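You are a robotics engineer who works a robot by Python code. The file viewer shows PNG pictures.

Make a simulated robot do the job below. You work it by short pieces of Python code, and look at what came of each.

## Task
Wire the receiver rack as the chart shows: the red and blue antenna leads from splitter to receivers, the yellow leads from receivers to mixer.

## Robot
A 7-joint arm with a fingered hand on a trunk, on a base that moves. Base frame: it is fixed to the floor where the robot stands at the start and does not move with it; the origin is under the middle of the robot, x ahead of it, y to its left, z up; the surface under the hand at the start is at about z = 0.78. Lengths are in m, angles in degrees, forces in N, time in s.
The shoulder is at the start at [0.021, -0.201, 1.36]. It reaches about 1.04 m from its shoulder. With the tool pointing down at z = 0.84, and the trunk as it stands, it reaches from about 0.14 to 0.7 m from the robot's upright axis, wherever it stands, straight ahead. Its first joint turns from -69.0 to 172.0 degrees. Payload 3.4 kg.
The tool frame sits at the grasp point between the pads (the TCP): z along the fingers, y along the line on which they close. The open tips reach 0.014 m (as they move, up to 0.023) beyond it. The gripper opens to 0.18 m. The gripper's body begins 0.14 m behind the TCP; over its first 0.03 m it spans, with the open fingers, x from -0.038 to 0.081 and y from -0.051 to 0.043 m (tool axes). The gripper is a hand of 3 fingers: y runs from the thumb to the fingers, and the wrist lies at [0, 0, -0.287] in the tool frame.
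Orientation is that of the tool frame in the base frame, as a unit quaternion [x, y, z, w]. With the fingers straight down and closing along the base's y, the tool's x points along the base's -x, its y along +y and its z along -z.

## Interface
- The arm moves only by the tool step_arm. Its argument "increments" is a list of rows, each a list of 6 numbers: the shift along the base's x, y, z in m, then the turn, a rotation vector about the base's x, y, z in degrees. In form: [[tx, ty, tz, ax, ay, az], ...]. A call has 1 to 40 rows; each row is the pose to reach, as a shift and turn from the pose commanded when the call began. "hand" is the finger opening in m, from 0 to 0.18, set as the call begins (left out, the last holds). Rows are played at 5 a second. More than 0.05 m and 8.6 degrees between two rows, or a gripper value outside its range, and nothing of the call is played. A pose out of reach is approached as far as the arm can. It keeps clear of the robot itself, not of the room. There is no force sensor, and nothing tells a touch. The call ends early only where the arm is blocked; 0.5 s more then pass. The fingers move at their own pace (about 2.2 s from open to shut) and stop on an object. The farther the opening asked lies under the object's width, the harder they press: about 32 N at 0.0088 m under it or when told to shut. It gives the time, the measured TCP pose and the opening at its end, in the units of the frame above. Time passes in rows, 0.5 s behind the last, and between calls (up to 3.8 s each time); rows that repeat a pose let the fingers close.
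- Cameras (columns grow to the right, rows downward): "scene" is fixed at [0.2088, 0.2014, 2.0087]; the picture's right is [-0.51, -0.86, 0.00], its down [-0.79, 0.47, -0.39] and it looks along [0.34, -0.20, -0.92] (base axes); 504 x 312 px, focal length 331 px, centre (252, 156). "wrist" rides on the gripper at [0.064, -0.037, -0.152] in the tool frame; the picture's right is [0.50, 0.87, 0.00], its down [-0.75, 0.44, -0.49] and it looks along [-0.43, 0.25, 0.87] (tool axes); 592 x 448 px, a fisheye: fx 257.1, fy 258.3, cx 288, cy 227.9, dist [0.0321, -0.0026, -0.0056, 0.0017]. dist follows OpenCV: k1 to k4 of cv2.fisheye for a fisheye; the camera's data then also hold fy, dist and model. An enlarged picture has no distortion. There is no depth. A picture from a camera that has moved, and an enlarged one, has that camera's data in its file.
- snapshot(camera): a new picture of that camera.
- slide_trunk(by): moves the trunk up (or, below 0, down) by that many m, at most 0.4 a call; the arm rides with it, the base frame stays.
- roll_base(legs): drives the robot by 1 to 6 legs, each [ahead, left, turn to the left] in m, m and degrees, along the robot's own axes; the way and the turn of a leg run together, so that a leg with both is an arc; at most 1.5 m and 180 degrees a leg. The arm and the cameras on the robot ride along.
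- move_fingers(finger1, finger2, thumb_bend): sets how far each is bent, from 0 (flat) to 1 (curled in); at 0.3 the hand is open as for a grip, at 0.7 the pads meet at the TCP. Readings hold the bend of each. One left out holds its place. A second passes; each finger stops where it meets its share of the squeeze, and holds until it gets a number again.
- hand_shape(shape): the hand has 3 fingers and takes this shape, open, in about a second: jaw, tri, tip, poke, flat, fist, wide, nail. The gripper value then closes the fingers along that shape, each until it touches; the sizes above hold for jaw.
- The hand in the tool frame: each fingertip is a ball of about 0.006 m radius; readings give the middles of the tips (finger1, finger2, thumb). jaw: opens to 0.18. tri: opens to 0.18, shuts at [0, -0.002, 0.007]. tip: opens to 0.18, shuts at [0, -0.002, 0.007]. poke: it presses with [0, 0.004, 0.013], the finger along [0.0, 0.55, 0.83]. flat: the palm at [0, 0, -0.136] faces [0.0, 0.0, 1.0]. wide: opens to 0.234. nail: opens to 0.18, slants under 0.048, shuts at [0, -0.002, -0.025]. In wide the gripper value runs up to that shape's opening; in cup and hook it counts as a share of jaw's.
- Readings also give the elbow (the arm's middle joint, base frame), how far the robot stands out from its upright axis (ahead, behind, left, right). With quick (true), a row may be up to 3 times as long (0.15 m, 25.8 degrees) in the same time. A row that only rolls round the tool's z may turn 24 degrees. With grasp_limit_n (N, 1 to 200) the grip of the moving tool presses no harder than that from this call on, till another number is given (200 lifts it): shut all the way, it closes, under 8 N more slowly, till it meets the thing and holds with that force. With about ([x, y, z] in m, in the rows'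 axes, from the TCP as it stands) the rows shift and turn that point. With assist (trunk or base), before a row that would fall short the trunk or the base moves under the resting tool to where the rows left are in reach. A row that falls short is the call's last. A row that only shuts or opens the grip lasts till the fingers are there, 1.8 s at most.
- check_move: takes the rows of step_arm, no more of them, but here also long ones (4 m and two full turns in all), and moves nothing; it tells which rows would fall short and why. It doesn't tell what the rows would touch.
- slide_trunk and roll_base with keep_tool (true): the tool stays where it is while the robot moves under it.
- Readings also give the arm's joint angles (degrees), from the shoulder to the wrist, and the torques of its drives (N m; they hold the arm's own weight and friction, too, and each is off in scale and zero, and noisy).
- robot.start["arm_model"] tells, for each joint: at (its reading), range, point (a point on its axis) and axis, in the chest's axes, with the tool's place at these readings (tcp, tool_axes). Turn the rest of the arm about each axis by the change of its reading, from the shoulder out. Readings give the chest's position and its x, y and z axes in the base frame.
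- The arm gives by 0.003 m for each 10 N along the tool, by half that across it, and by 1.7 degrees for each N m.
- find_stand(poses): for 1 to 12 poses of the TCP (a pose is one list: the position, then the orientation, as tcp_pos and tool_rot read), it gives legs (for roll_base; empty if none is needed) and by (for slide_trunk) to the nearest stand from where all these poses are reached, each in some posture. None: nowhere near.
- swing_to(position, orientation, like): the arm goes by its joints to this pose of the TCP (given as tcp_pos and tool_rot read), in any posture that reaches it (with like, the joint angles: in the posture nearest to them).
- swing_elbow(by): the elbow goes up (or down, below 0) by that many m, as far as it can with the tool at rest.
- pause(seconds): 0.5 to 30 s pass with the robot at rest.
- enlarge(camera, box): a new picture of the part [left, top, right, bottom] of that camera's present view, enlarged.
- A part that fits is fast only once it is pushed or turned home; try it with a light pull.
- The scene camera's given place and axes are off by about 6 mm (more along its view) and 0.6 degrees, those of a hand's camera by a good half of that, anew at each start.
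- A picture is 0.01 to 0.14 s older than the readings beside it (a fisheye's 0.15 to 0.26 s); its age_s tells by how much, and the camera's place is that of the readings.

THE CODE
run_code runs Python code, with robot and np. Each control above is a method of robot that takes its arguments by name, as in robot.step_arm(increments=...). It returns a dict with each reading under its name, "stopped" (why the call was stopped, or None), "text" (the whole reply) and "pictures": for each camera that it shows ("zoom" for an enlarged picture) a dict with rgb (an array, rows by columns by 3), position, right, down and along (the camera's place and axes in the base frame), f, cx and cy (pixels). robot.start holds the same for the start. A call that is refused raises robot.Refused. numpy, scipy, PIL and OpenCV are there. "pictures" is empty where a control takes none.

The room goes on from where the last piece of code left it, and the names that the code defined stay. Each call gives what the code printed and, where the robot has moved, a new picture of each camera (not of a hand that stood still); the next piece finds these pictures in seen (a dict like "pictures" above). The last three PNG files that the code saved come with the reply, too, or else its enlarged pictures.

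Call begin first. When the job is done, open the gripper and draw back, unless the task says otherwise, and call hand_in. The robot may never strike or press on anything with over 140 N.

Request:
begin()

```text
The code runs in /workdir/runs/start0.
clock: 0.0
tcp_pos: [0.4002, -0.5086, 1.1848]
tool_rot: [-0.001, 1.0, 0.0, -0.001]
finger_gap: 0.1798
shape: jaw
bend: [0.3, 0.3, 0.3]
fingertips: [[0.0835, 0.0483, 0.0065], [-0.083, 0.048, 0.0066], [0.0, -0.0957, 0.0075]]
joint angles: [-0.8, 125.7, -17.0, 97.8, -55.1, 70.7, 86.5]
joint torques: [9.04, 12.59, 6.31, -6.17, 0.7, 0.06, 0.08]
elbow: [0.0561, -0.5186, 1.5757]
trunk travel left (down, up): [-0.466, 0.077]
robot x, y, heading: [0.0019, 0.0012, 0.1]
stands out: [0.493, 0.258, 0.241, 0.631]
chest position: [0.0026, -0.0092, 1.359]
chest axes: [[1.0, 0.0, -0.0046], [0.0, 1.0, 0.006], [0.0046, -0.006, 1.0]]
at 0 s; pictures: scene, wrist
```

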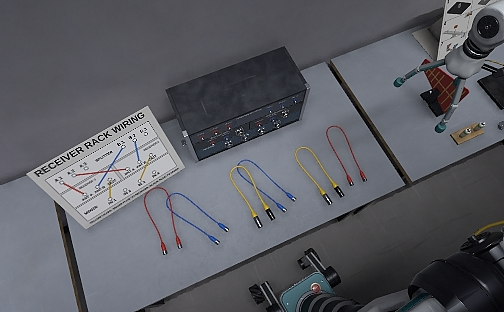

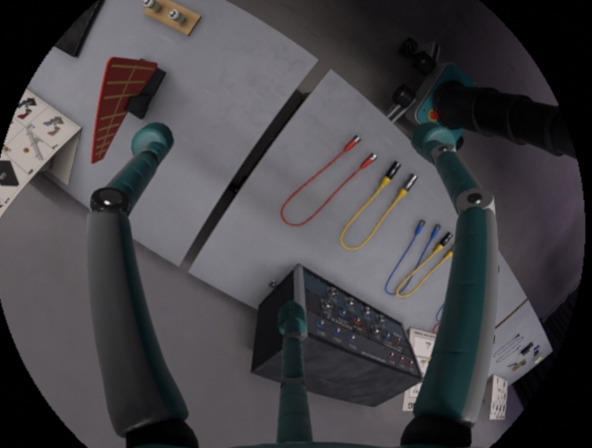

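```python
import numpy as np, cv2
from PIL import Image
print(robot.start.keys())
print(robot.start['arm_model'])
for k,v in robot.start['pictures'].items():
    print(k,{a:b for a,b in v.items() if a!='rgb'})
z1=robot.enlarge(camera='scene',box=[20,95,190,235])
z2=robot.enlarge(camera='scene',box=[165,70,320,170])
z3=robot.enlarge(camera='scene',box=[130,110,380,270])
print(z1['text']); print(z1['pictures']['zoom']['rgb'].shape)
```

```text
dict_keys(['stopped', 'text', 'clock', 'tcp_pos', 'tool_rot', 'finger_gap', 'shape', 'bend', 'fingertips', 'joint angles', 'joint torques', 'elbow', 'trunk travel left (down, up)', 'robot x, y, heading', 'stands out', 'chest position', 'chest axes', 'pictures', 'arm_model'])
{'at': [-0.82, 125.67, -16.96, 97.76, -55.14, 70.69, 86.54], 'range': [[-66.0, 170.0], [-23.0, 147.0], [-147.0, 147.0], [2.0, 144.0], [-164.0, 164.0], [-115.0, 115.0], [-172.0, 172.0]], 'point': [[0.018, -0.1178, 0.0013], [0.018, -0.1927, 0.0018], [0.0188, -0.2861, 0.0696], [0.0514, -0.5095, 0.2201], [0.1631, -0.5429, 0.2007], [0.395, -0.4913, 0.1215], [0.3953, -0.4919, 0.0665]], 'axis': [[0.0, -1.0, 0.006], [-0.9999, 0.0001, 0.0128], [0.0074, -0.8088, 0.588], [0.3016, 0.5625, 0.7698], [0.9437, -0.0609, -0.3252], [0.0608, 0.9981, -0.0106], [0.0051, -0.0109, -0.9999]], 'slides': [False, False, False, False, False, False, False], 'tcp': [0.3965, -0.4945, -0.1657], 'tool_axes': [[-1.0, 0.0004, -0.0051], [0.0004, 0.9999, -0.0109], [0.0051, -0.0109, -0.9999]]}
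scene {'position': array([0.2088, 0.2014, 2.0087]), 'right': array([-0.5138, -0.8579,  0.    ]), 'down': array([-0.7896,  0.4729, -0.3911]), 'along': array([ 0.3356, -0.201 , -0.9203]), 'f': 330.7, 'cx': 252.0, 'cy': 156.0, 'age_s': 0.073}
wrist {'position': array([ 0.3363, -0.5473,  1.3381]), 'right': array([-5.002e-01,  8.659e-01, -2.000e-04]), 'down': array([0.754 , 0.4356, 0.4916]), 'along': array([ 0.4258,  0.2458, -0.8708]), 'f': 257.1, 'cx': 288.0, 'cy': 227.9, 'fy': 258.3, 'dist': array([ 0.0321, -0.0026, -0.0056,  0.0017]), 'model': 'fisheye', 'age_s': 0.159}
2.23 times; it has an f, cx and cy of its own
(312, 504, 3)
at 0 s; pictures: 002_zoom.png, 003_zoom.png, 004_zoom.png
```

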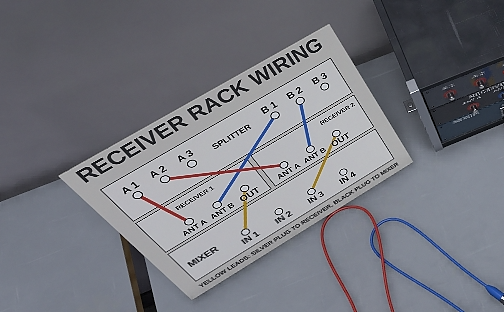

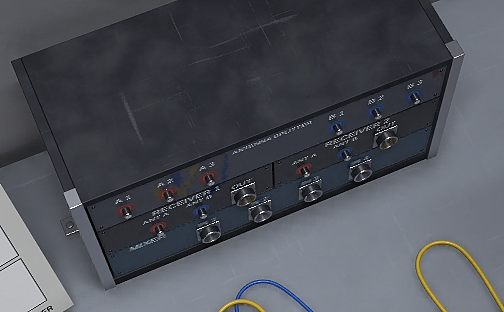

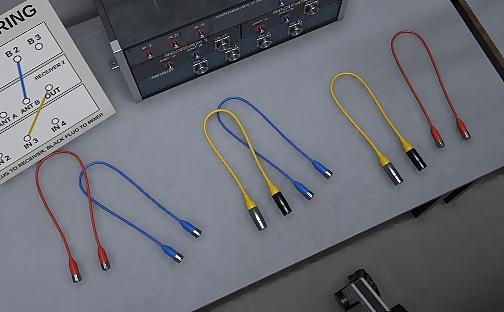

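```python
def zoom(cam,box,name=None,scale=2):
    z=robot.enlarge(camera=cam,box=[int(b) for b in box])['pictures']['zoom']
    if name:
        im=Image.fromarray(z['rgb']); im=im.resize((im.width*scale,im.height*scale),Image.LANCZOS); im.save(name)
    return z
zoom('scene',[50,115,175,220],'a.png',3)
zoom('scene',[190,95,310,165],'b.png',3)
zoom('scene',[240,170,375,235],'c.png',3)
```

```text
at 0 s; pictures: a.png, b.png, c.png
```

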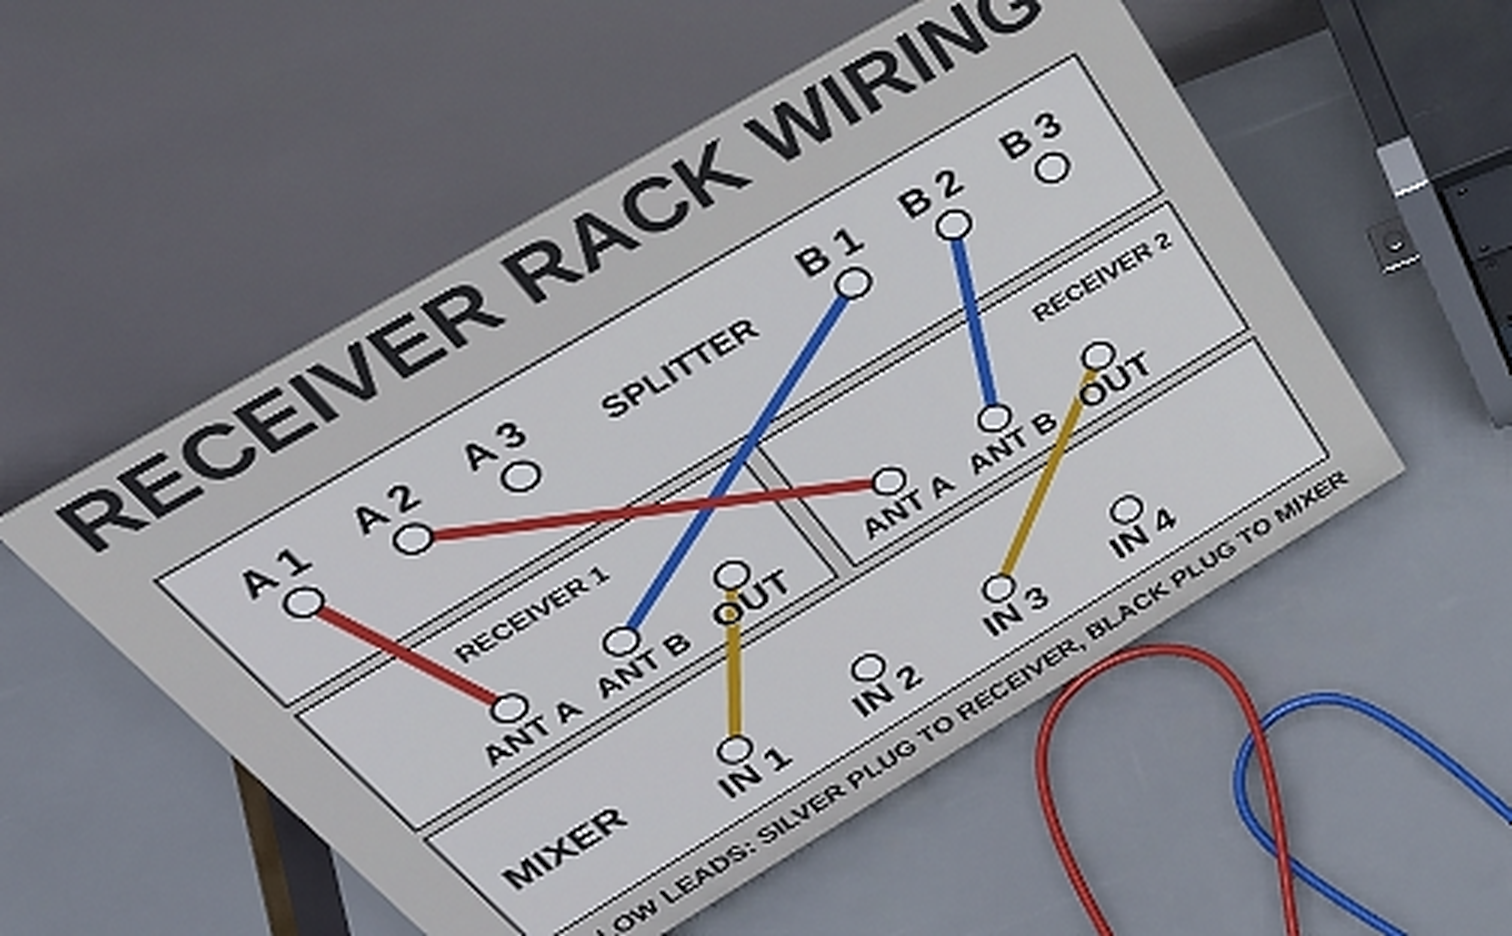

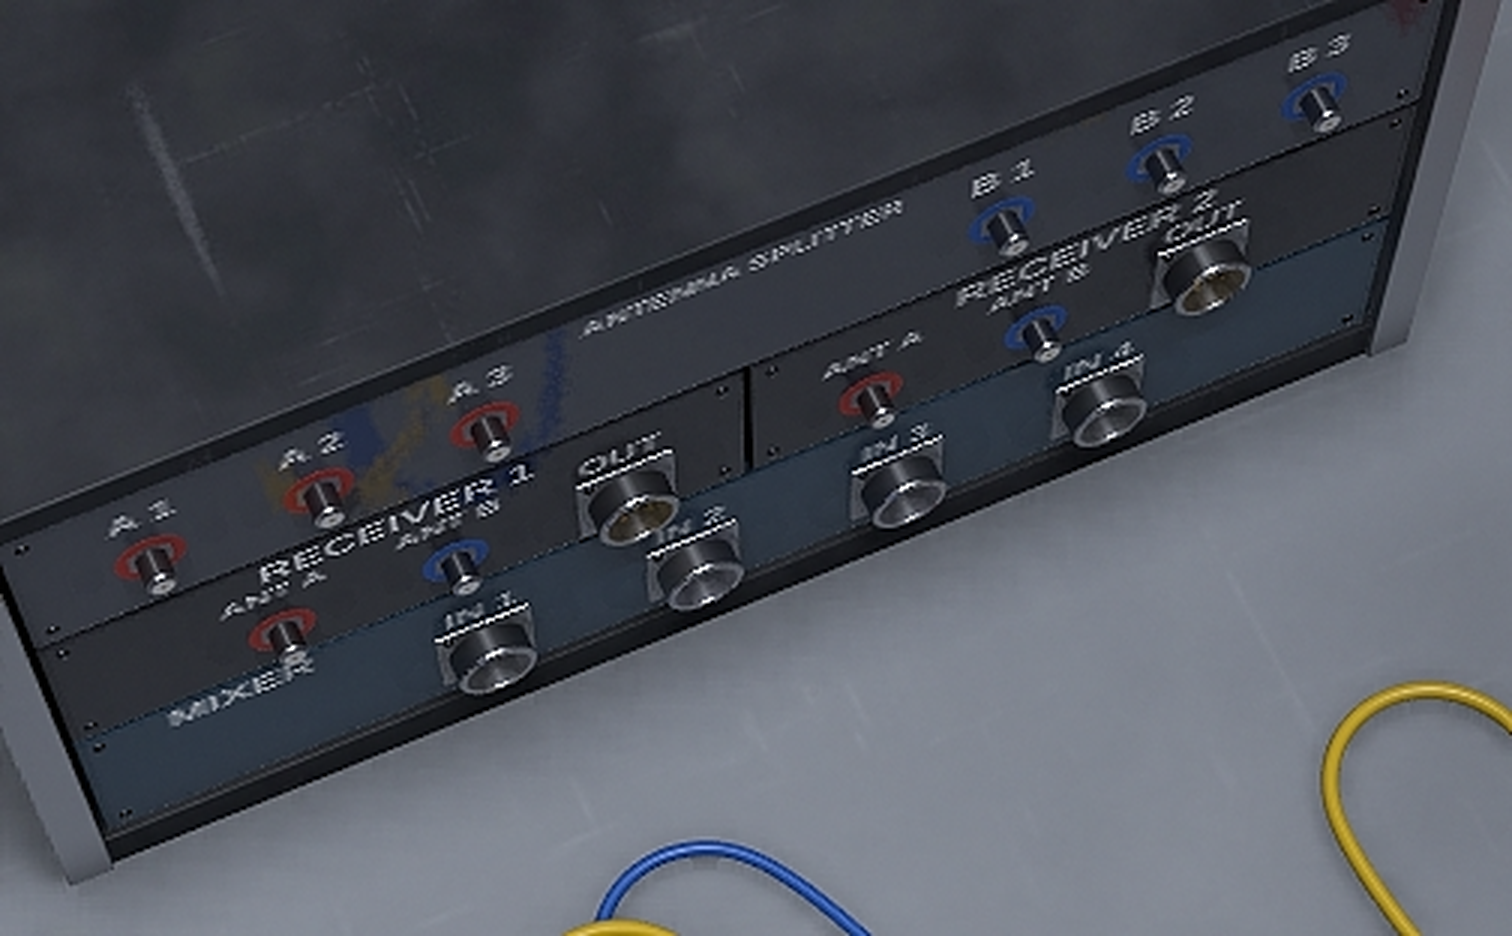

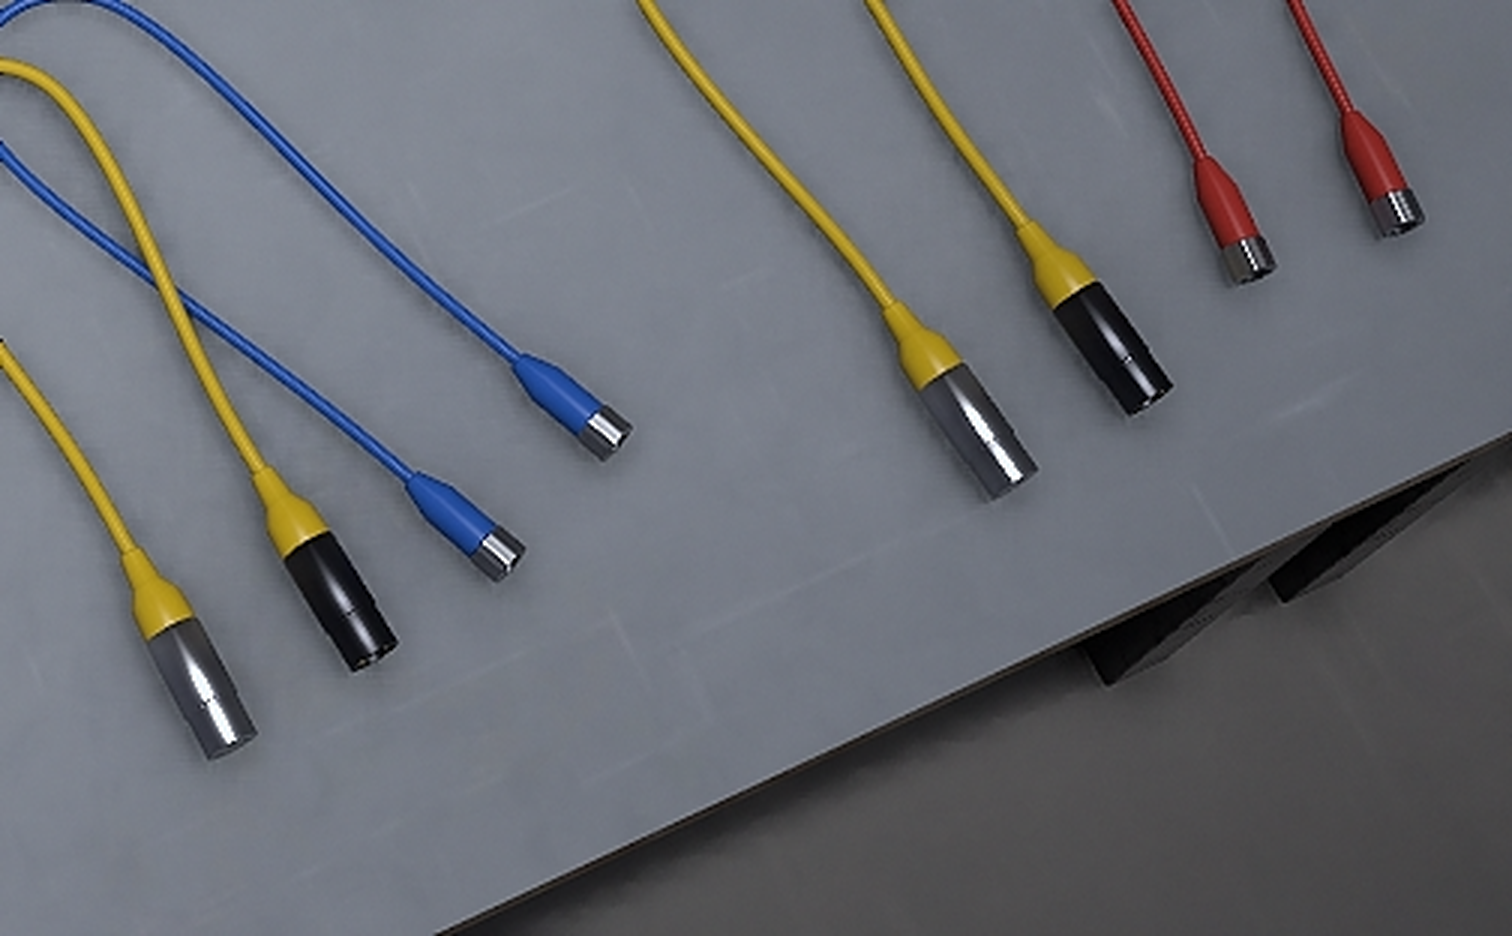

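```python
from scipy.spatial.transform import Rotation as Rot
np.set_printoptions(precision=4,suppress=True,linewidth=160)
def ray(p,u,v):
    if p.get('model')=='fisheye':
        K=np.array([[p['f'],0,p['cx']],[0,p['fy'],p['cy']],[0,0,1]])
        xd=(u-p['cx'])/p['f']; yd=(v-p['cy'])/p['fy']; td=np.hypot(xd,yd); k=p['dist']; t=td
        for i in range(30):
            t=t-(t*(1+k[0]*t**2+k[1]*t**4+k[2]*t**6+k[3]*t**8)-td)/(1+3*k[0]*t**2+5*k[1]*t**4+7*k[2]*t**6+9*k[3]*t**8)
        d=np.array([np.sin(t)*xd/max(td,1e-9),np.sin(t)*yd/max(td,1e-9),np.cos(t)])
    else:
        d=np.array([(u-p['cx'])/p['f'],(v-p['cy'])/p.get('fy',p['f']),1.0])
    d=d[0]*np.array(p['right'])+d[1]*np.array(p['down'])+d[2]*np.array(p['along'])
    return np.array(p['position']),d/np.linalg.norm(d)
def proj(p,X):
    d=np.array(X)-p['position']; x,y,z=d@p['right'],d@p['down'],d@p['along']
    if p.get('model')=='fisheye':
        r=np.hypot(x,y); t=np.arctan2(r,z); k=p['dist']; td=t*(1+k[0]*t**2+k[1]*t**4+k[2]*t**6+k[3]*t**8)
        return np.array([p['cx']+p['f']*td*x/max(r,1e-9),p['cy']+p['fy']*td*y/max(r,1e-9)])
    return np.array([p['cx']+p['f']*x/z,p['cy']+p.get('fy',p['f'])*y/z])
def onplane(p,u,v,P0,n):
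    o,d=ray(p,u,v); n=np.array(n,float); return o+d*((np.array(P0)-o)@n)/(d@n)
def onz(p,u,v,z): return onplane(p,u,v,[0,0,z],[0,0,1])
def tri(rays):
    A=np.zeros((3,3)); b=np.zeros(3)
    for o,d in rays:
        M=np.eye(3)-np.outer(d,d); A+=M; b+=M@o
    X=np.linalg.solve(A,b)
    return X,np.array([np.linalg.norm(np.cross(X-o,d)) for o,d in rays])
S0=robot.start['pictures']['scene']; W0=robot.start['pictures']['wrist']
for n,(u,v) in dict(rackBL=(196,162),rackBR=(302,121),red1a=(165,252),red1b=(180,247),bl1a=(218,242),bl1b=(227,230),y1s=(260,225),y1b=(273,218),bl2a=(285,211),bl2b=(294,199),y2s=(330,203),y2b=(342,195),r2a=(351,184),r2b=(365,179),edge1=(140,308),edge2=(407,187),back1=(327,62),back2=(0,184),chartBL=(86,229),chartBR=(185,167)).items():
    print(n,onz(S0,u,v,0.78))
```

```text
rackBL [0.7497 0.1389 0.78  ]
rackBR [ 0.6862 -0.3309  0.78  ]
red1a [0.4959 0.3939 0.78  ]
red1b [0.4839 0.34   0.78  ]
bl1a [0.4289 0.2136 0.78  ]
bl1b [0.4499 0.1644 0.78  ]
y1s [0.4031 0.0505 0.78  ]
y1b [ 0.4004 -0.0049  0.78  ]
bl2a [ 0.3996 -0.0579  0.78  ]
bl2b [ 0.4209 -0.113   0.78  ]
y2s [ 0.3375 -0.2218  0.78  ]
y2b [ 0.3393 -0.2801  0.78  ]
r2a [ 0.3569 -0.337   0.78  ]
r2b [ 0.3451 -0.3967  0.78  ]
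edge1 [0.3726 0.5442 0.78  ]
edge2 [ 0.2355 -0.516   0.78  ]
back1 [ 0.8823 -0.6034  0.78  ]
back2 [1.0597 0.8365 0.78  ]
chartBL [0.7205 0.6091 0.78  ]
chartBR [0.7531 0.1863 0.78  ]
at 0 s; pictures: none, as the robot has not moved
```

```python
class St: pass
st=St(); st.r=robot.start
st.p=np.array(robot.start['tcp_pos']); st.R=Rot.from_quat(robot.start['tool_rot'])
def upd(r):
    st.r=r; return r
def meas(r=None):
    r=r or st.r
    return np.array(r['tcp_pos']),Rot.from_quat(r['tool_rot'])
def show(r=None):
    r=r or st.r
    p,R=meas(r)
    print('t',r['clock'],'pos',p,'dp',(p-st.p)*1000,'drot',np.degrees((R*st.R.inv()).as_rotvec()).round(2),'gap',r['finger_gap'],'stop',r['stopped'],'\n  q',r['joint angles'],'tau',r['joint torques'])
def rows_to(wps,lin=0.03,ang=6.0):
    rows=[]; p0,R0=st.p,st.R
    for p1,R1 in wps:
        p1=np.array(p1,float); rv=(R1*R0.inv()).as_rotvec()
        n=max(1,int(np.ceil(max(np.linalg.norm(p1-p0)/lin,np.degrees(np.linalg.norm(rv))/ang)-1e-9)))
        for i in range(1,n+1):
            p=p0+(p1-p0)*i/n; R=Rot.from_rotvec(rv*i/n)*R0
            rows.append((p,R))
        p0,R0=p1,R1
    return rows
def rel(rows): return [list(map(float,np.r_[p-st.p,np.degrees((R*st.R.inv()).as_rotvec())])) for p,R in rows]
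def play(rows,**kw):
    r=None
    for i in range(0,len(rows),40):
        ch=rows[i:i+40]
        r=upd(robot.step_arm(increments=rel(ch),**kw))
        if r['stopped']:
            print('STOPPED',r['stopped']); st.p,st.R=meas(r); return r
        st.p,st.R=ch[-1]
    return r
def go(p=None,R=None,lin=0.03,ang=6.0,hold=0,**kw):
    p=st.p if p is None else np.array(p,float); R=st.R if R is None else R
    rows=rows_to([(p,R)],lin,ang); rows+= [rows[-1]]*hold
    return play(rows,**kw)
def grip(w,n=1,**kw): return play([(st.p,st.R)]*n,hand=w,**kw)
for w in [0.06,0.04,0.03,0.02,0.015,0.01,0.0]:
    r=grip(w); print(w,r['finger_gap'],r['bend'],r['fingertips'])
    if w==0.015:
        Image.fromarray(r['pictures']['wrist']['rgb']).resize((1184,896),Image.LANCZOS).save('a.png')
        zoom('scene',[410,0,504,140],'b.png')
print(r['text'])
```

```text
0.06 0.059 [0.57, 0.57, 0.57] [[0.031, 0.018, 0.0086], [-0.0307, 0.0176, 0.0085], [0.0003, -0.0354, 0.0066]]
0.04 0.0393 [0.62, 0.62, 0.61] [[0.0215, 0.0133, 0.0078], [-0.0224, 0.013, 0.007], [0.0001, -0.0262, 0.0072]]
0.03 0.0284 [0.63, 0.63, 0.64] [[0.0181, 0.0108, 0.0078], [-0.0176, 0.0113, 0.0086], [-0.0001, -0.0216, 0.0076]]
0.02 0.0189 [0.66, 0.66, 0.66] [[0.0138, 0.0078, 0.0063], [-0.0141, 0.0078, 0.007], [0.0002, -0.0163, 0.0071]]
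0.015 0.0136 [0.67, 0.67, 0.67] [[0.0118, 0.0073, 0.0067], [-0.0127, 0.0073, 0.0066], [0.0005, -0.0127, 0.0067]]
Traceback (most recent call last):
  File "code4", line 42, in <module>
    Image.fromarray(r['pictures']['wrist']['rgb']).resize((1184,896),Image.LANCZOS).save('a.png')
                    ~~~~~~~~~~~~~^^^^^^^^^
KeyError: 'wrist'
at 6 s; pictures: scene, wrist
```

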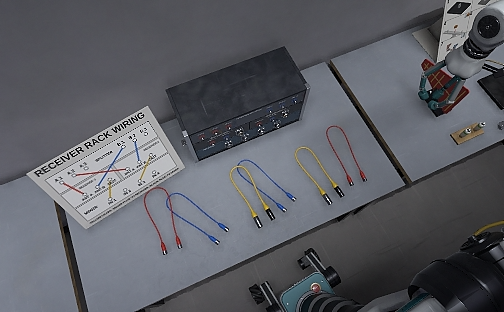

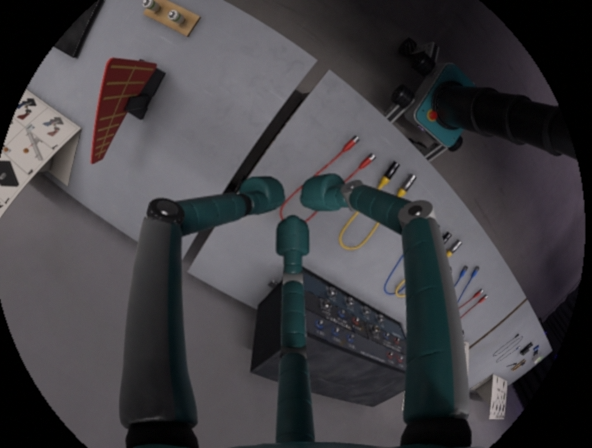

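```python
print(st.r['text']); print(st.r['pictures'].keys())
AM=robot.start['arm_model']
q_at=np.array(AM['at']); qlim=np.array(AM['range']); Jp=np.array(AM['point']); Ja=np.array(AM['axis']); Ja/=np.linalg.norm(Ja,axis=1)[:,None]
T_tcp=np.array(AM['tcp']); T_ax=Rot.from_matrix(np.array(AM['tool_axes']).T).as_matrix()
def chest(r=None):
    r=r or st.r
    return np.array(r['chest position']),Rot.from_matrix(np.array(r['chest axes']).T).as_matrix()
def fk(q,ch=None,full=False):
    cp,cR=ch or chest()
    R=cR.copy(); t=cp.copy(); pts=[];axs=[]
    for i in range(7):
        pts.append(R@Jp[i]+t); axs.append(R@Ja[i])
        Ri=Rot.from_rotvec(Ja[i]*np.radians(q[i]-q_at[i])).as_matrix()
        t=t+R@(Jp[i]-Ri@Jp[i]); R=R@Ri
    p=R@T_tcp+t; Rt=R@T_ax
    if full: return p,Rt,np.array(pts),np.array(axs)
    return p,Rt
print(fk(st.r['joint angles']), st.r['tcp_pos'])
zoom('scene',[400,0,504,140],'b.png')
zoom('wrist',[130,140,450,380],'a.png')
```

```text
clock: 6.2
tcp_pos: [0.3993, -0.5084, 1.1873]
tool_rot: [-0.001, 1.0, 0.0, -0.001]
finger_gap: 0.0136
shape: jaw
bend: [0.67, 0.67, 0.67]
fingertips: [[0.0118, 0.0073, 0.0067], [-0.0127, 0.0073, 0.0066], [0.0005, -0.0127, 0.0067]]
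joint angles: [-0.5, 125.8, -17.1, 98.0, -55.0, 70.9, 86.6]
joint torques: [9.37, 12.05, 6.15, -6.08, 0.72, 0.06, 0.12]
elbow: [0.0534, -0.5191, 1.5757]
joints allow a turn about the tool's z of: [100.0, -260.0]
trunk travel left (down, up): [-0.466, 0.077]
robot x, y, heading: [0.0019, 0.0012, 0.1]
stands out: [0.46, 0.258, 0.241, 0.63]
chest position: [0.0026, -0.0092, 1.359]
chest axes: [[1.0, 0.0, -0.0046], [0.0, 1.0, 0.0061], [0.0046, -0.0061, 1.0]]
dict_keys([])
(array([ 0.3966, -0.5013,  1.1899]), array([[-1.    ,  0.0004, -0.0018],
       [ 0.0004,  1.    , -0.0033],
       [ 0.0018, -0.0033, -1.    ]])) [0.3993, -0.5084, 1.1873]
at 6 s; pictures: b.png, a.png
```

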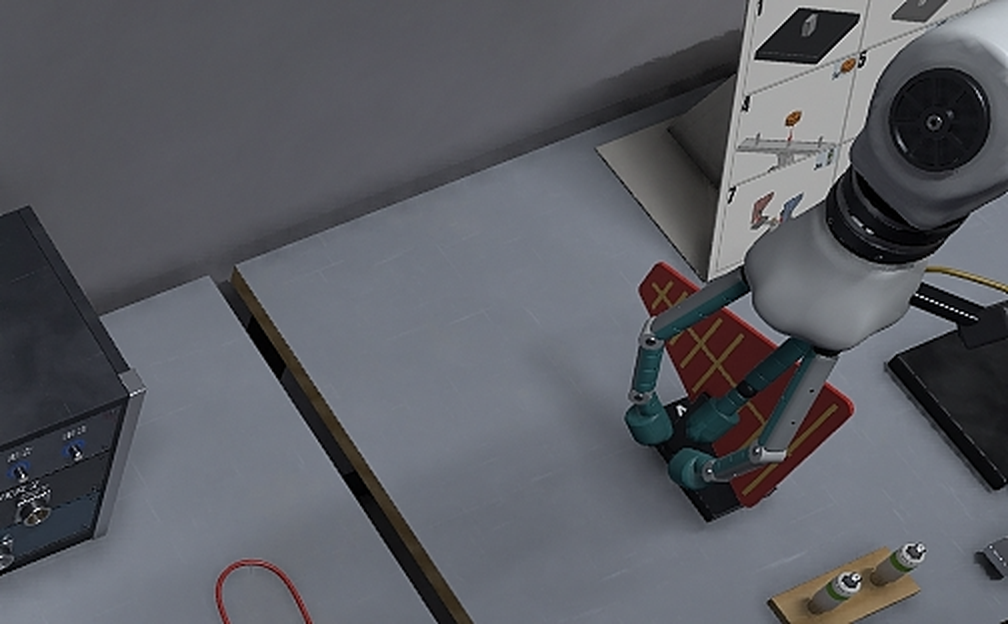

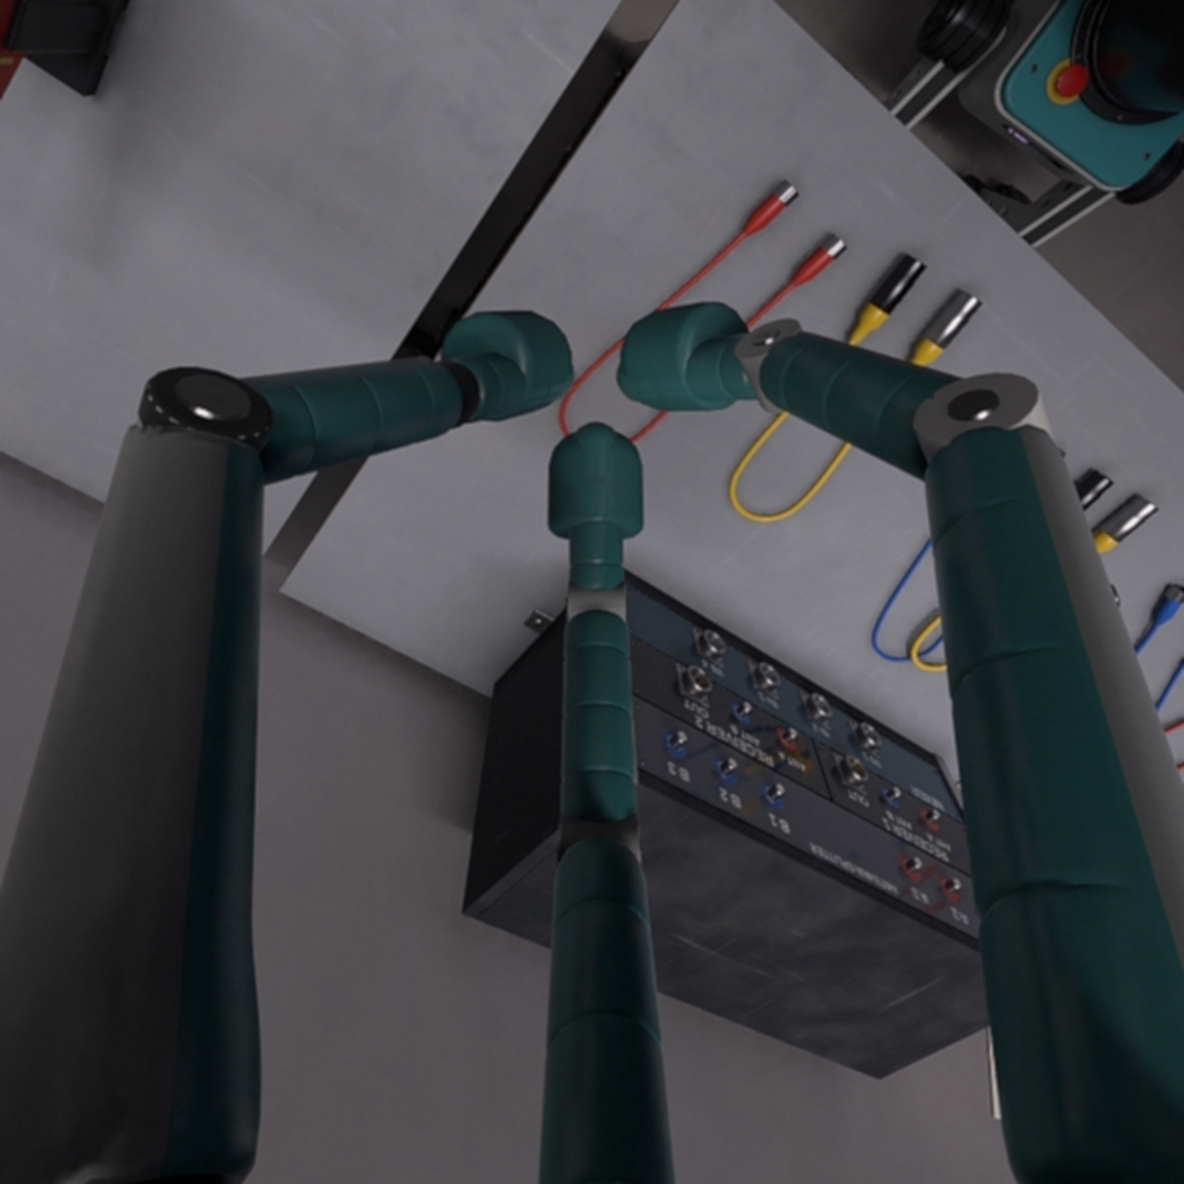

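```python
def Rtool(yaw,tilt=0,roll=0):
    # plug heading yaw (deg); tool z tilted toward heading by tilt; roll about tool z; roll=0: tool x points back
    return Rot.from_euler('z',yaw,degrees=True)*Rot.from_euler('y',-tilt,degrees=True)*Rot.from_quat([0,1,0,0])*Rot.from_euler('z',roll,degrees=True)
print(Rtool(0,45).as_matrix())
def chk(wps):
    r=robot.check_move(increments=rel([(np.array(p,float),R) for p,R in wps])); print(r['text']); return r
chk([([0.45,-0.15,1.19],Rtool(0,0)),([0.55,-0.1,1.15],Rtool(-8,45))])
chk([([0.45,-0.15,1.19],Rtool(0,0)),([0.55,-0.1,1.25],Rtool(30,70))])
```

```text
[[-0.7071  0.      0.7071]
 [ 0.      1.      0.    ]
 [-0.7071  0.     -0.7071]]
would fall short: row 2 (row 2: joint 1, 7 at its end (1 is at the shoulder); short by 0.039 m and 16.0 degrees; another posture of the arm reaches the last pose; with assist the robot looks for a place from which the rows are in reach)
fingertips at the last pose, as now bent (base frame): [[0.546, -0.091, 1.138], [0.563, -0.094, 1.155], [0.552, -0.113, 1.146]]
every row is in reach
fingertips at the last pose, as now bent (base frame): [[0.548, -0.092, 1.238], [0.555, -0.088, 1.26], [0.561, -0.107, 1.249]]
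at 6 s; pictures: scene, wrist
```

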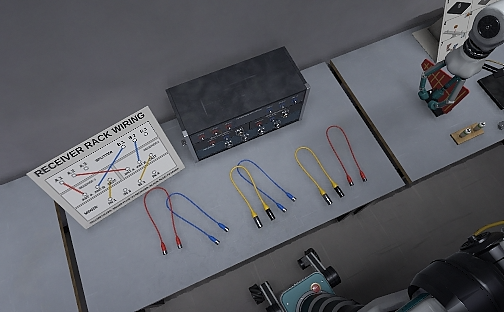

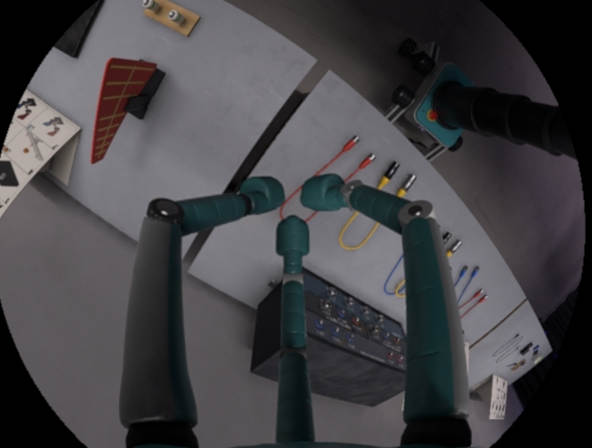

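```python
r=play(rows_to([([0.45,-0.2,1.2],Rtool(10,15)),([0.55,-0.1,1.28],Rtool(30,70))],0.04,7)); show()
def zoomat(cam,X,half,name=None,scale=2):
    p=robot.snapshot(camera=cam)['pictures'][cam]
    u,v=proj(p,X); H,W=p['rgb'].shape[:2]; hw=half; hh=half*H/W
    u=min(max(u,hw),W-hw); v=min(max(v,hh),H-hh)
    return zoom(cam,[round(u-hw),round(v-hh),round(u+hw),round(v+hh)],name,scale)
z=zoomat('scene',st.p-0.06*st.R.as_matrix()[:,2],62,'a.png',3)
```

```text
t 10.9 pos [ 0.5489 -0.1002  1.2816] dp [-1.1 -0.2  1.6] drot [ 0.34 -0.09  0.08] gap 0.0135 stop None 
  q [-41.6, 115.7, 51.9, 137.3, -140.3, 35.2, 167.2] tau [11.31, 5.61, 6.45, -3.61, -0.24, -0.09, 0.1]
at 11 s; pictures: scene, wrist, a.png
```

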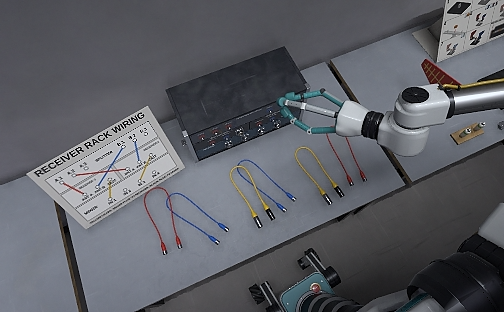

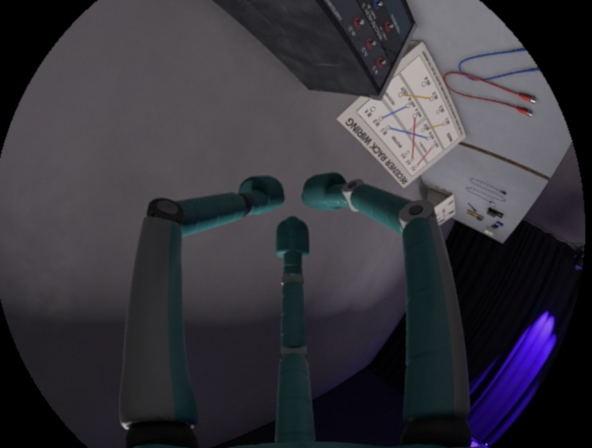

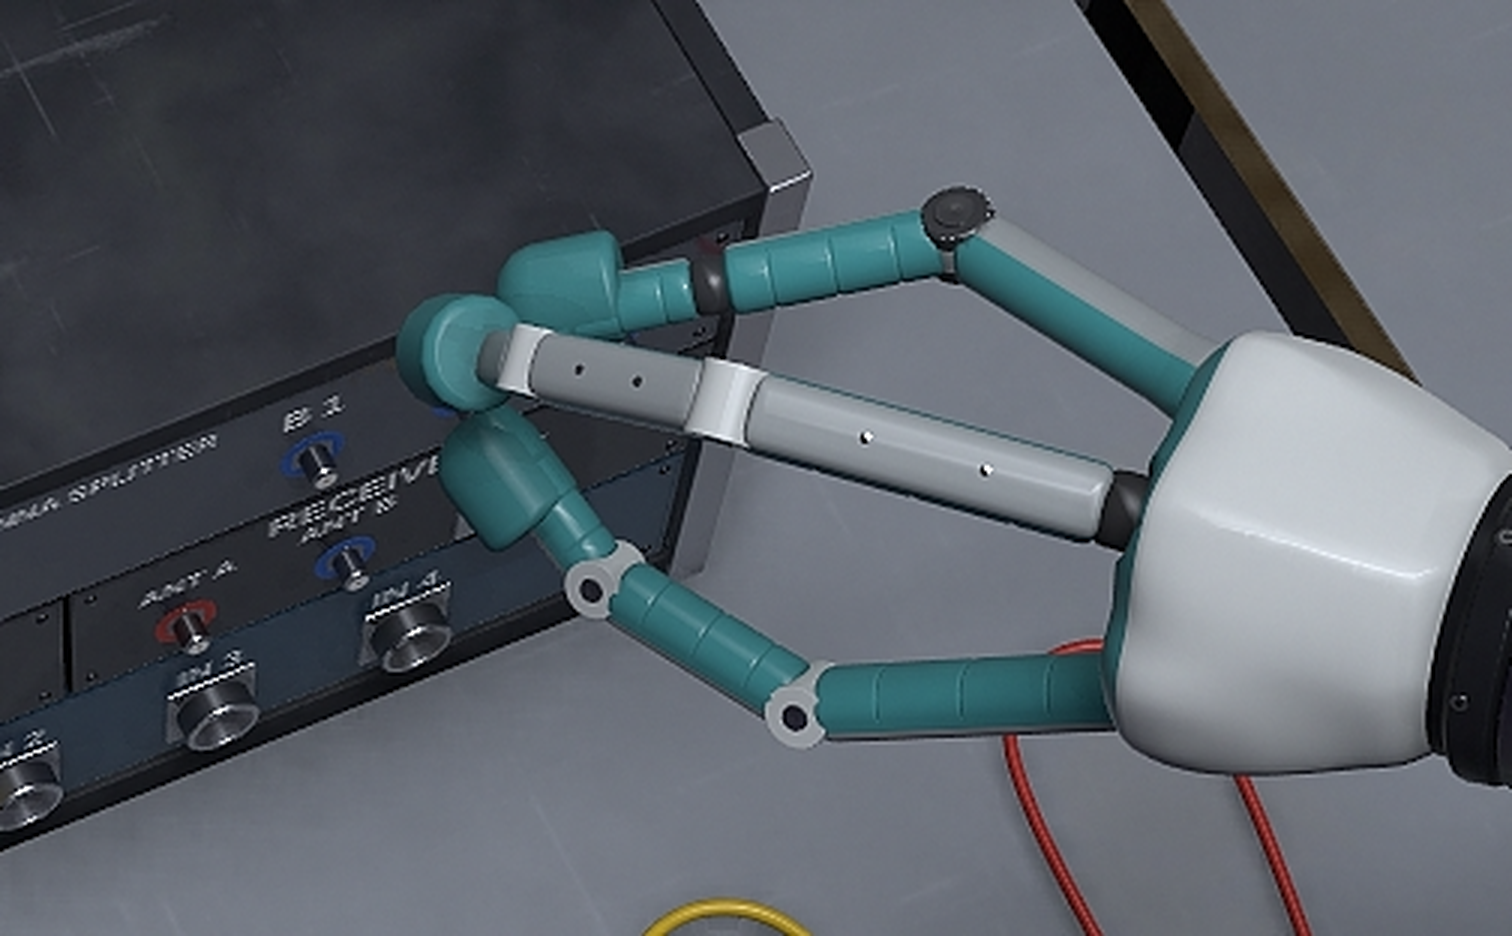

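```python
P=np.array([0.52,0.0,1.42]); d=P-S0['position']; d/=np.linalg.norm(d)
zt=np.cross([0,0,1],d); zt/=np.linalg.norm(zt); 
Rs=Rot.from_matrix(np.array([d,np.cross(zt,d),zt]).T); print(Rs.as_matrix())
c=chk([(P,Rs)])
```

```text
[[ 0.4473 -0.7104  0.5433]
 [-0.2895  0.4598  0.8395]
 [-0.8462 -0.5328 -0.    ]]
every row is in reach
fingertips at the last pose, as now bent (base frame): [[0.523, 0.007, 1.408], [0.512, 0.014, 1.428], [0.532, 0.001, 1.428]]
at 11 s; pictures: scene, wrist
```

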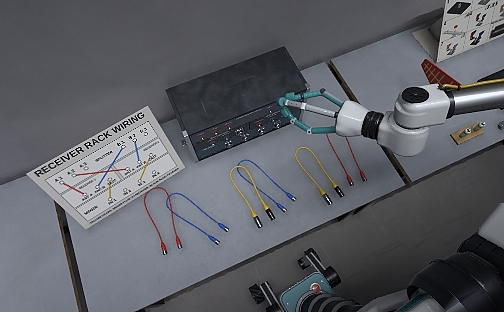

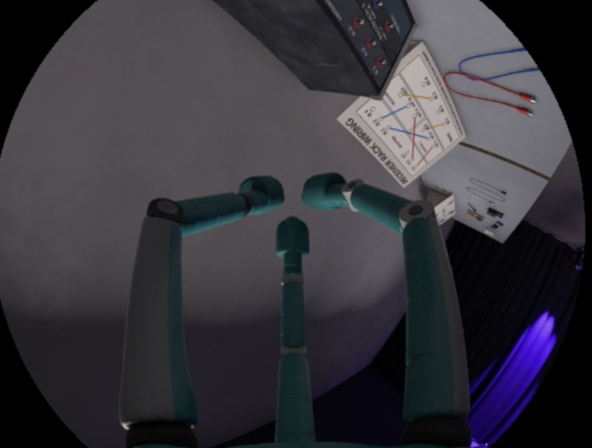

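```python
go(P,Rs,0.04,7); show()
ims=[]
for sh in ['jaw','tri','tip','nail']:
    r=upd(robot.hand_shape(shape=sh))
    for w in [0.04,0.016]:
        r=grip(w); print(sh,w,r['finger_gap'],r['bend'],r['fingertips'])
        z=zoomat('scene',st.p-0.04*st.R.as_matrix()[:,2],50); im=z['rgb'].copy()
        cv2.putText(im,f'{sh} {w}',(5,20),0,0.7,(255,255,0),2)
        for f in r['fingertips']:
            u,v=proj(z,meas()[0]+meas()[1].apply(f)); cv2.circle(im,(int(u),int(v)),2,(255,0,0),-1)
        ims.append(im)
Image.fromarray(np.vstack([np.hstack(ims[i:i+2]) for i in (0,2,4,6)])).save('a.png')
```

```text
t 13.1 pos [0.5192 0.0015 1.4203] dp [-0.8  1.5  0.3] drot [ 0.14  0.05 -0.2 ] gap 0.0135 stop None 
  q [-50.0, 115.2, 67.5, 129.9, -149.5, 5.0, 138.5] tau [12.29, 4.67, 6.88, -4.53, -0.14, -0.18, 0.03]
jaw 0.04 0.04 [0.61, 0.61, 0.61] [[0.0218, 0.013, 0.0066], [-0.0214, 0.0129, 0.0078], [0.0001, -0.026, 0.007]]
jaw 0.016 0.0154 [0.67, 0.67, 0.66] [[0.0119, 0.0072, 0.0071], [-0.0128, 0.0074, 0.0075], [-0.0001, -0.014, 0.0074]]
tri 0.04 0.0406 [0.61, 0.61, 0.61] [[0.0221, 0.0132, 0.0072], [-0.0226, 0.0135, 0.0075], [-0.0001, -0.026, 0.0065]]
tri 0.016 0.0161 [0.66, 0.67, 0.67] [[0.0117, 0.007, 0.0065], [-0.0128, 0.0072, 0.0067], [0.0002, -0.014, 0.0073]]
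tip 0.04 0.0385 [0.62, 0.62, 0.61] [[0.0222, 0.0127, 0.007], [-0.0222, 0.0131, 0.0067], [-0.0003, -0.0256, 0.0063]]
tip 0.016 0.0171 [0.67, 0.67, 0.66] [[0.0111, 0.0066, 0.007], [-0.0119, 0.0071, 0.0071], [0.0006, -0.0138, 0.0072]]
nail 0.04 0.0398 [0.66, 0.65, 0.48] [[0.0222, 0.0133, -0.0246], [-0.0232, 0.0143, -0.0244], [-0.0001, -0.0265, -0.0258]]
nail 0.016 0.0163 [0.72, 0.72, 0.48] [[0.0118, 0.0072, -0.0254], [-0.0117, 0.0074, -0.0248], [0.0007, -0.0136, -0.0251]]
at 32 s; pictures: scene, wrist, a.png
```

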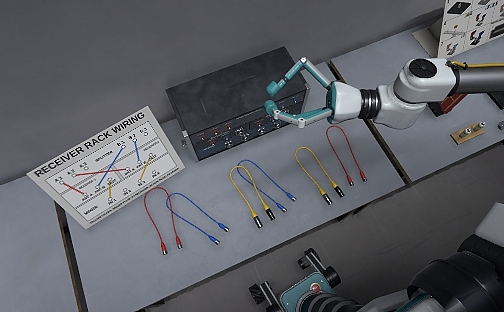

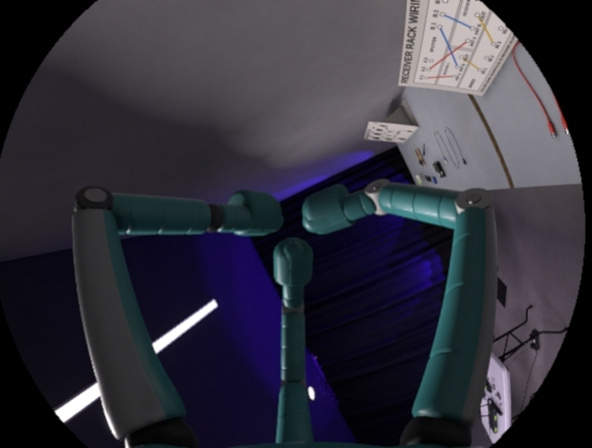

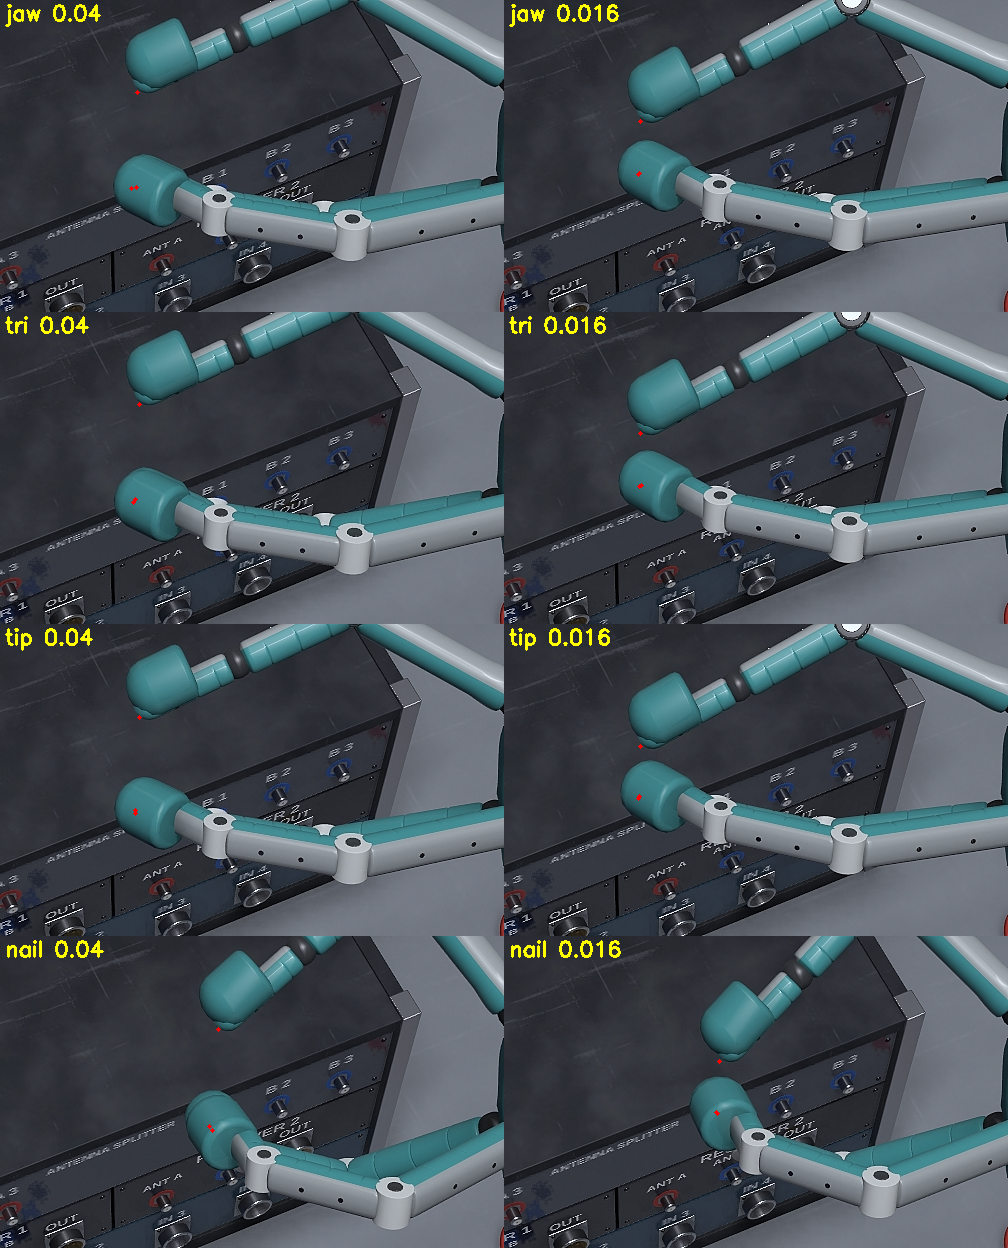

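```python
import time
r=upd(robot.hand_shape(shape='jaw'))
wps=[([0.52,-0.1,1.25],Rtool(20,55)),([0.5,-0.1,1.05],Rtool(0,40)),([0.54,-0.1,0.97],Rtool(-8,40))]
c=chk(wps)
```

```text
would fall short: row 2, 3 (row 2: joint 1, 7 at its end (1 is at the shoulder); short by 0.122 m and 15.0 degrees; another posture of the arm reaches the last pose; with assist the robot looks for a place from which the rows are in reach)
fingertips at the last pose, as now bent (base frame): [[0.487, -0.043, 0.913], [0.612, -0.061, 1.019], [0.53, -0.193, 0.966]]
at 33 s; pictures: scene, wrist
```

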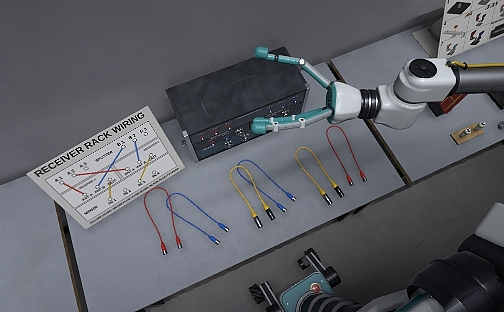

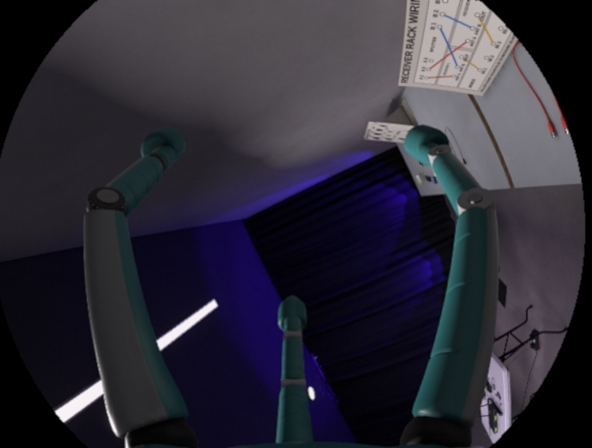

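```python
def jac(q,ch=None):
    p,R,pts,axs=fk(q,ch,True)
    J=np.vstack([np.cross(axs,p-pts).T,axs.T*0.2])
    return p,R,J
def ik(p,R,q0,ch=None,it=60,qref=None,lim=True):
    q=np.array(q0,float); Rm=R.as_matrix()
    for i in range(it):
        pp,RR,J=jac(q,ch)
        e=np.r_[np.array(p)-pp,0.2*Rot.from_matrix(Rm@RR.T).as_rotvec()]
        Ji=J.T@np.linalg.inv(J@J.T+1e-4*np.eye(6))
        dq=np.degrees(Ji@e)
        if qref is not None and i<it-8: dq+=(np.eye(7)-np.linalg.pinv(J)@J)@(0.3*(np.array(qref)-q))
        m=np.abs(dq).max()
        if m>15: dq*=15/m
        q=q+dq
        if lim: q=np.clip(q,qlim[:,0],qlim[:,1])
        if qref is None and np.linalg.norm(e)<1e-4: break
    return q,np.linalg.norm(e)
rng=np.random.default_rng(0)
def sols(p,R,n=40,ch=None):
    out=[]
    for i in range(n):
        q,e=ik(p,R,rng.uniform(qlim[:,0],qlim[:,1]),ch)
        if e<1e-3:
            el=fk(q,ch,True)[2][3]; out.append((q,el))
    out.sort(key=lambda s:(np.sign(s[0][5]),s[1][2]))
    return out
for nm,p,R in [('ins',[0.68,-0.1,0.88],Rtool(-8,25)),('pick',[0.42,-0.1,0.79],Rtool(185,25)),('view',[0.54,-0.1,0.97],Rtool(-8,40))]:
    print(nm)
    for q,el in sols(p,R): print('  ',q.round(0),el.round(2))
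```

```text
ins
   [ 29.   3. -30.  85.   2. -89. -53.] [ 0.23 -0.2   1.04]
   [ 48.  25. -68.  91.  30. -81. -23.] [ 0.3  -0.34  1.13]
   [ 100.   16. -147.   95.   57.  -38.   22.] [ 0.4  -0.29  1.4 ]
   [ 26. -23.  18.  90. 154.  83.  81.] [ 0.21 -0.06  1.05]
   [  37.   15.  -29.   82. -164.   87.  123.] [ 0.27 -0.28  1.08]
   [  37.   15.  -29.   82. -164.   87.  123.] [ 0.27 -0.28  1.08]
   [  45.   22.  -44.   80. -153.   82.  133.] [ 0.29 -0.32  1.12]
pick
   [  68.   28. -103.   91.   91.  -80.  148.] [ 0.35 -0.35  1.22]
   [  73.   27. -111.   91.   96.  -74.  148.] [ 0.36 -0.34  1.25]
   [  91.   14. -139.   90.  120.  -54.  140.] [ 0.4  -0.27  1.34]
   [  38.   21.  -47.   70. -129.  109.  -62.] [ 0.26 -0.31  1.08]
   [  48.   25.  -67.   69. -112.   99.  -56.] [ 0.3  -0.34  1.13]
   [  48.   26.  -67.   69. -112.   99.  -56.] [ 0.3  -0.34  1.13]
   [  50.   26.  -71.   68. -109.   97.  -56.] [ 0.3  -0.34  1.14]
   [  51.   26.  -73.   68. -107.   96.  -55.] [ 0.3  -0.34  1.14]
   [ 61.  27. -93.  68. -93.  86. -54.] [ 0.33 -0.35  1.19]
   [  79.   22. -128.   69.  -66.   67.  -57.] [ 0.38 -0.32  1.27]
   [  84.   19. -137.   70.  -57.   62.  -60.] [ 0.39 -0.3   1.3 ]
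   [  88.   15. -147.   71.  -47.   57.  -63.] [ 0.4  -0.28  1.32]
   [  88.   15. -147.   71.  -47.   57.  -63.] [ 0.4  -0.28  1.32]
view
   [  0. -19. -20. 121. -32. -87. -77.] [ 0.05 -0.07  1.  ]
   [ 14.  16. -44. 125. -11. -99. -39.] [ 0.13 -0.29  1.  ]
   [ -0. -23. -18. 120. -34. -84. -81.] [ 0.05 -0.04  1.01]
   [ 20.  24. -52. 126.  -5. -99. -29.] [ 0.16 -0.33  1.03]
   [ 20.  24. -52. 126.  -5. -99. -29.] [ 0.16 -0.33  1.03]
   [ 26.  30. -60. 127.   0. -99. -20.] [ 0.19 -0.37  1.05]
   [ 34.  35. -69. 128.   5. -98. -11.] [ 0.22 -0.39  1.09]
   [ 37.  36. -72. 128.   6. -97.  -9.] [ 0.23 -0.4   1.1 ]
   [ 54.  41. -90. 129.  14. -93.   6.] [ 0.27 -0.43  1.17]
   [  70.   42. -108.  130.   19.  -88.   18.] [ 0.31 -0.43  1.25]
   [  77.   41. -115.  130.   21.  -86.   23.] [ 0.32 -0.43  1.27]
   [  92.   36. -131.  131.   24.  -79.   35.] [ 0.35 -0.4   1.35]
   [ 105.   26. -147.  131.   26.  -70.   49.] [ 0.37 -0.35  1.43]
   [ -0. -18.  -1. 130. 161.  88.  85.] [ 0.05 -0.08  0.99]
   [ -1. -23.   2. 130. 159.  85.  81.] [ 0.04 -0.05  1.  ]
   [  60.   41.  -76.  121. -153.   91.  172.] [ 0.29 -0.43  1.21]
   [  60.   41.  -76.  121. -153.   91.  172.] [ 0.29 -0.43  1.21]
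   [  82.   39. -101.  120. -145.   83. -172.] [ 0.34 -0.41  1.31]
   [  82.   39. -101.  120. -145.   83. -172.] [ 0.34 -0.41  1.31]
at 33 s; pictures: none, as the robot has not moved
```

```python
def swing(p,R,like):
    r=upd(robot.swing_to(position=list(map(float,p)),orientation=list(map(float,R.as_quat())),like=list(map(float,like))))
    if r['stopped']: st.p,st.R=meas(r)
    else: st.p,st.R=np.array(p,float),R
    show(); return r
grip(0.03)
pT=[0.55,-0.15,1.2]; RT=Rtool(-8,30)
q,e=ik(pT,RT,[60,35,-80,110,30,-90,0],qref=[60,40,-80,110,30,-90,0]); print(q,e)
swing(pT,RT,q)
```

```text
[  76.4275   45.5305  -64.3227  134.8294   62.6559 -108.2617   -4.2213] 8.511671899896603e-16
t 42.6 pos [ 0.5503 -0.1507  1.1989] dp [ 0.3 -0.7 -1.1] drot [ 0.23 -0.23 -0.01] gap 0.0289 stop None 
  q [-67.3, 135.3, 104.9, 107.1, -96.6, 102.9, 157.6] tau [17.48, 1.59, 6.99, -3.98, 0.31, -0.2, 0.09]
at 43 s; pictures: scene, wrist
```

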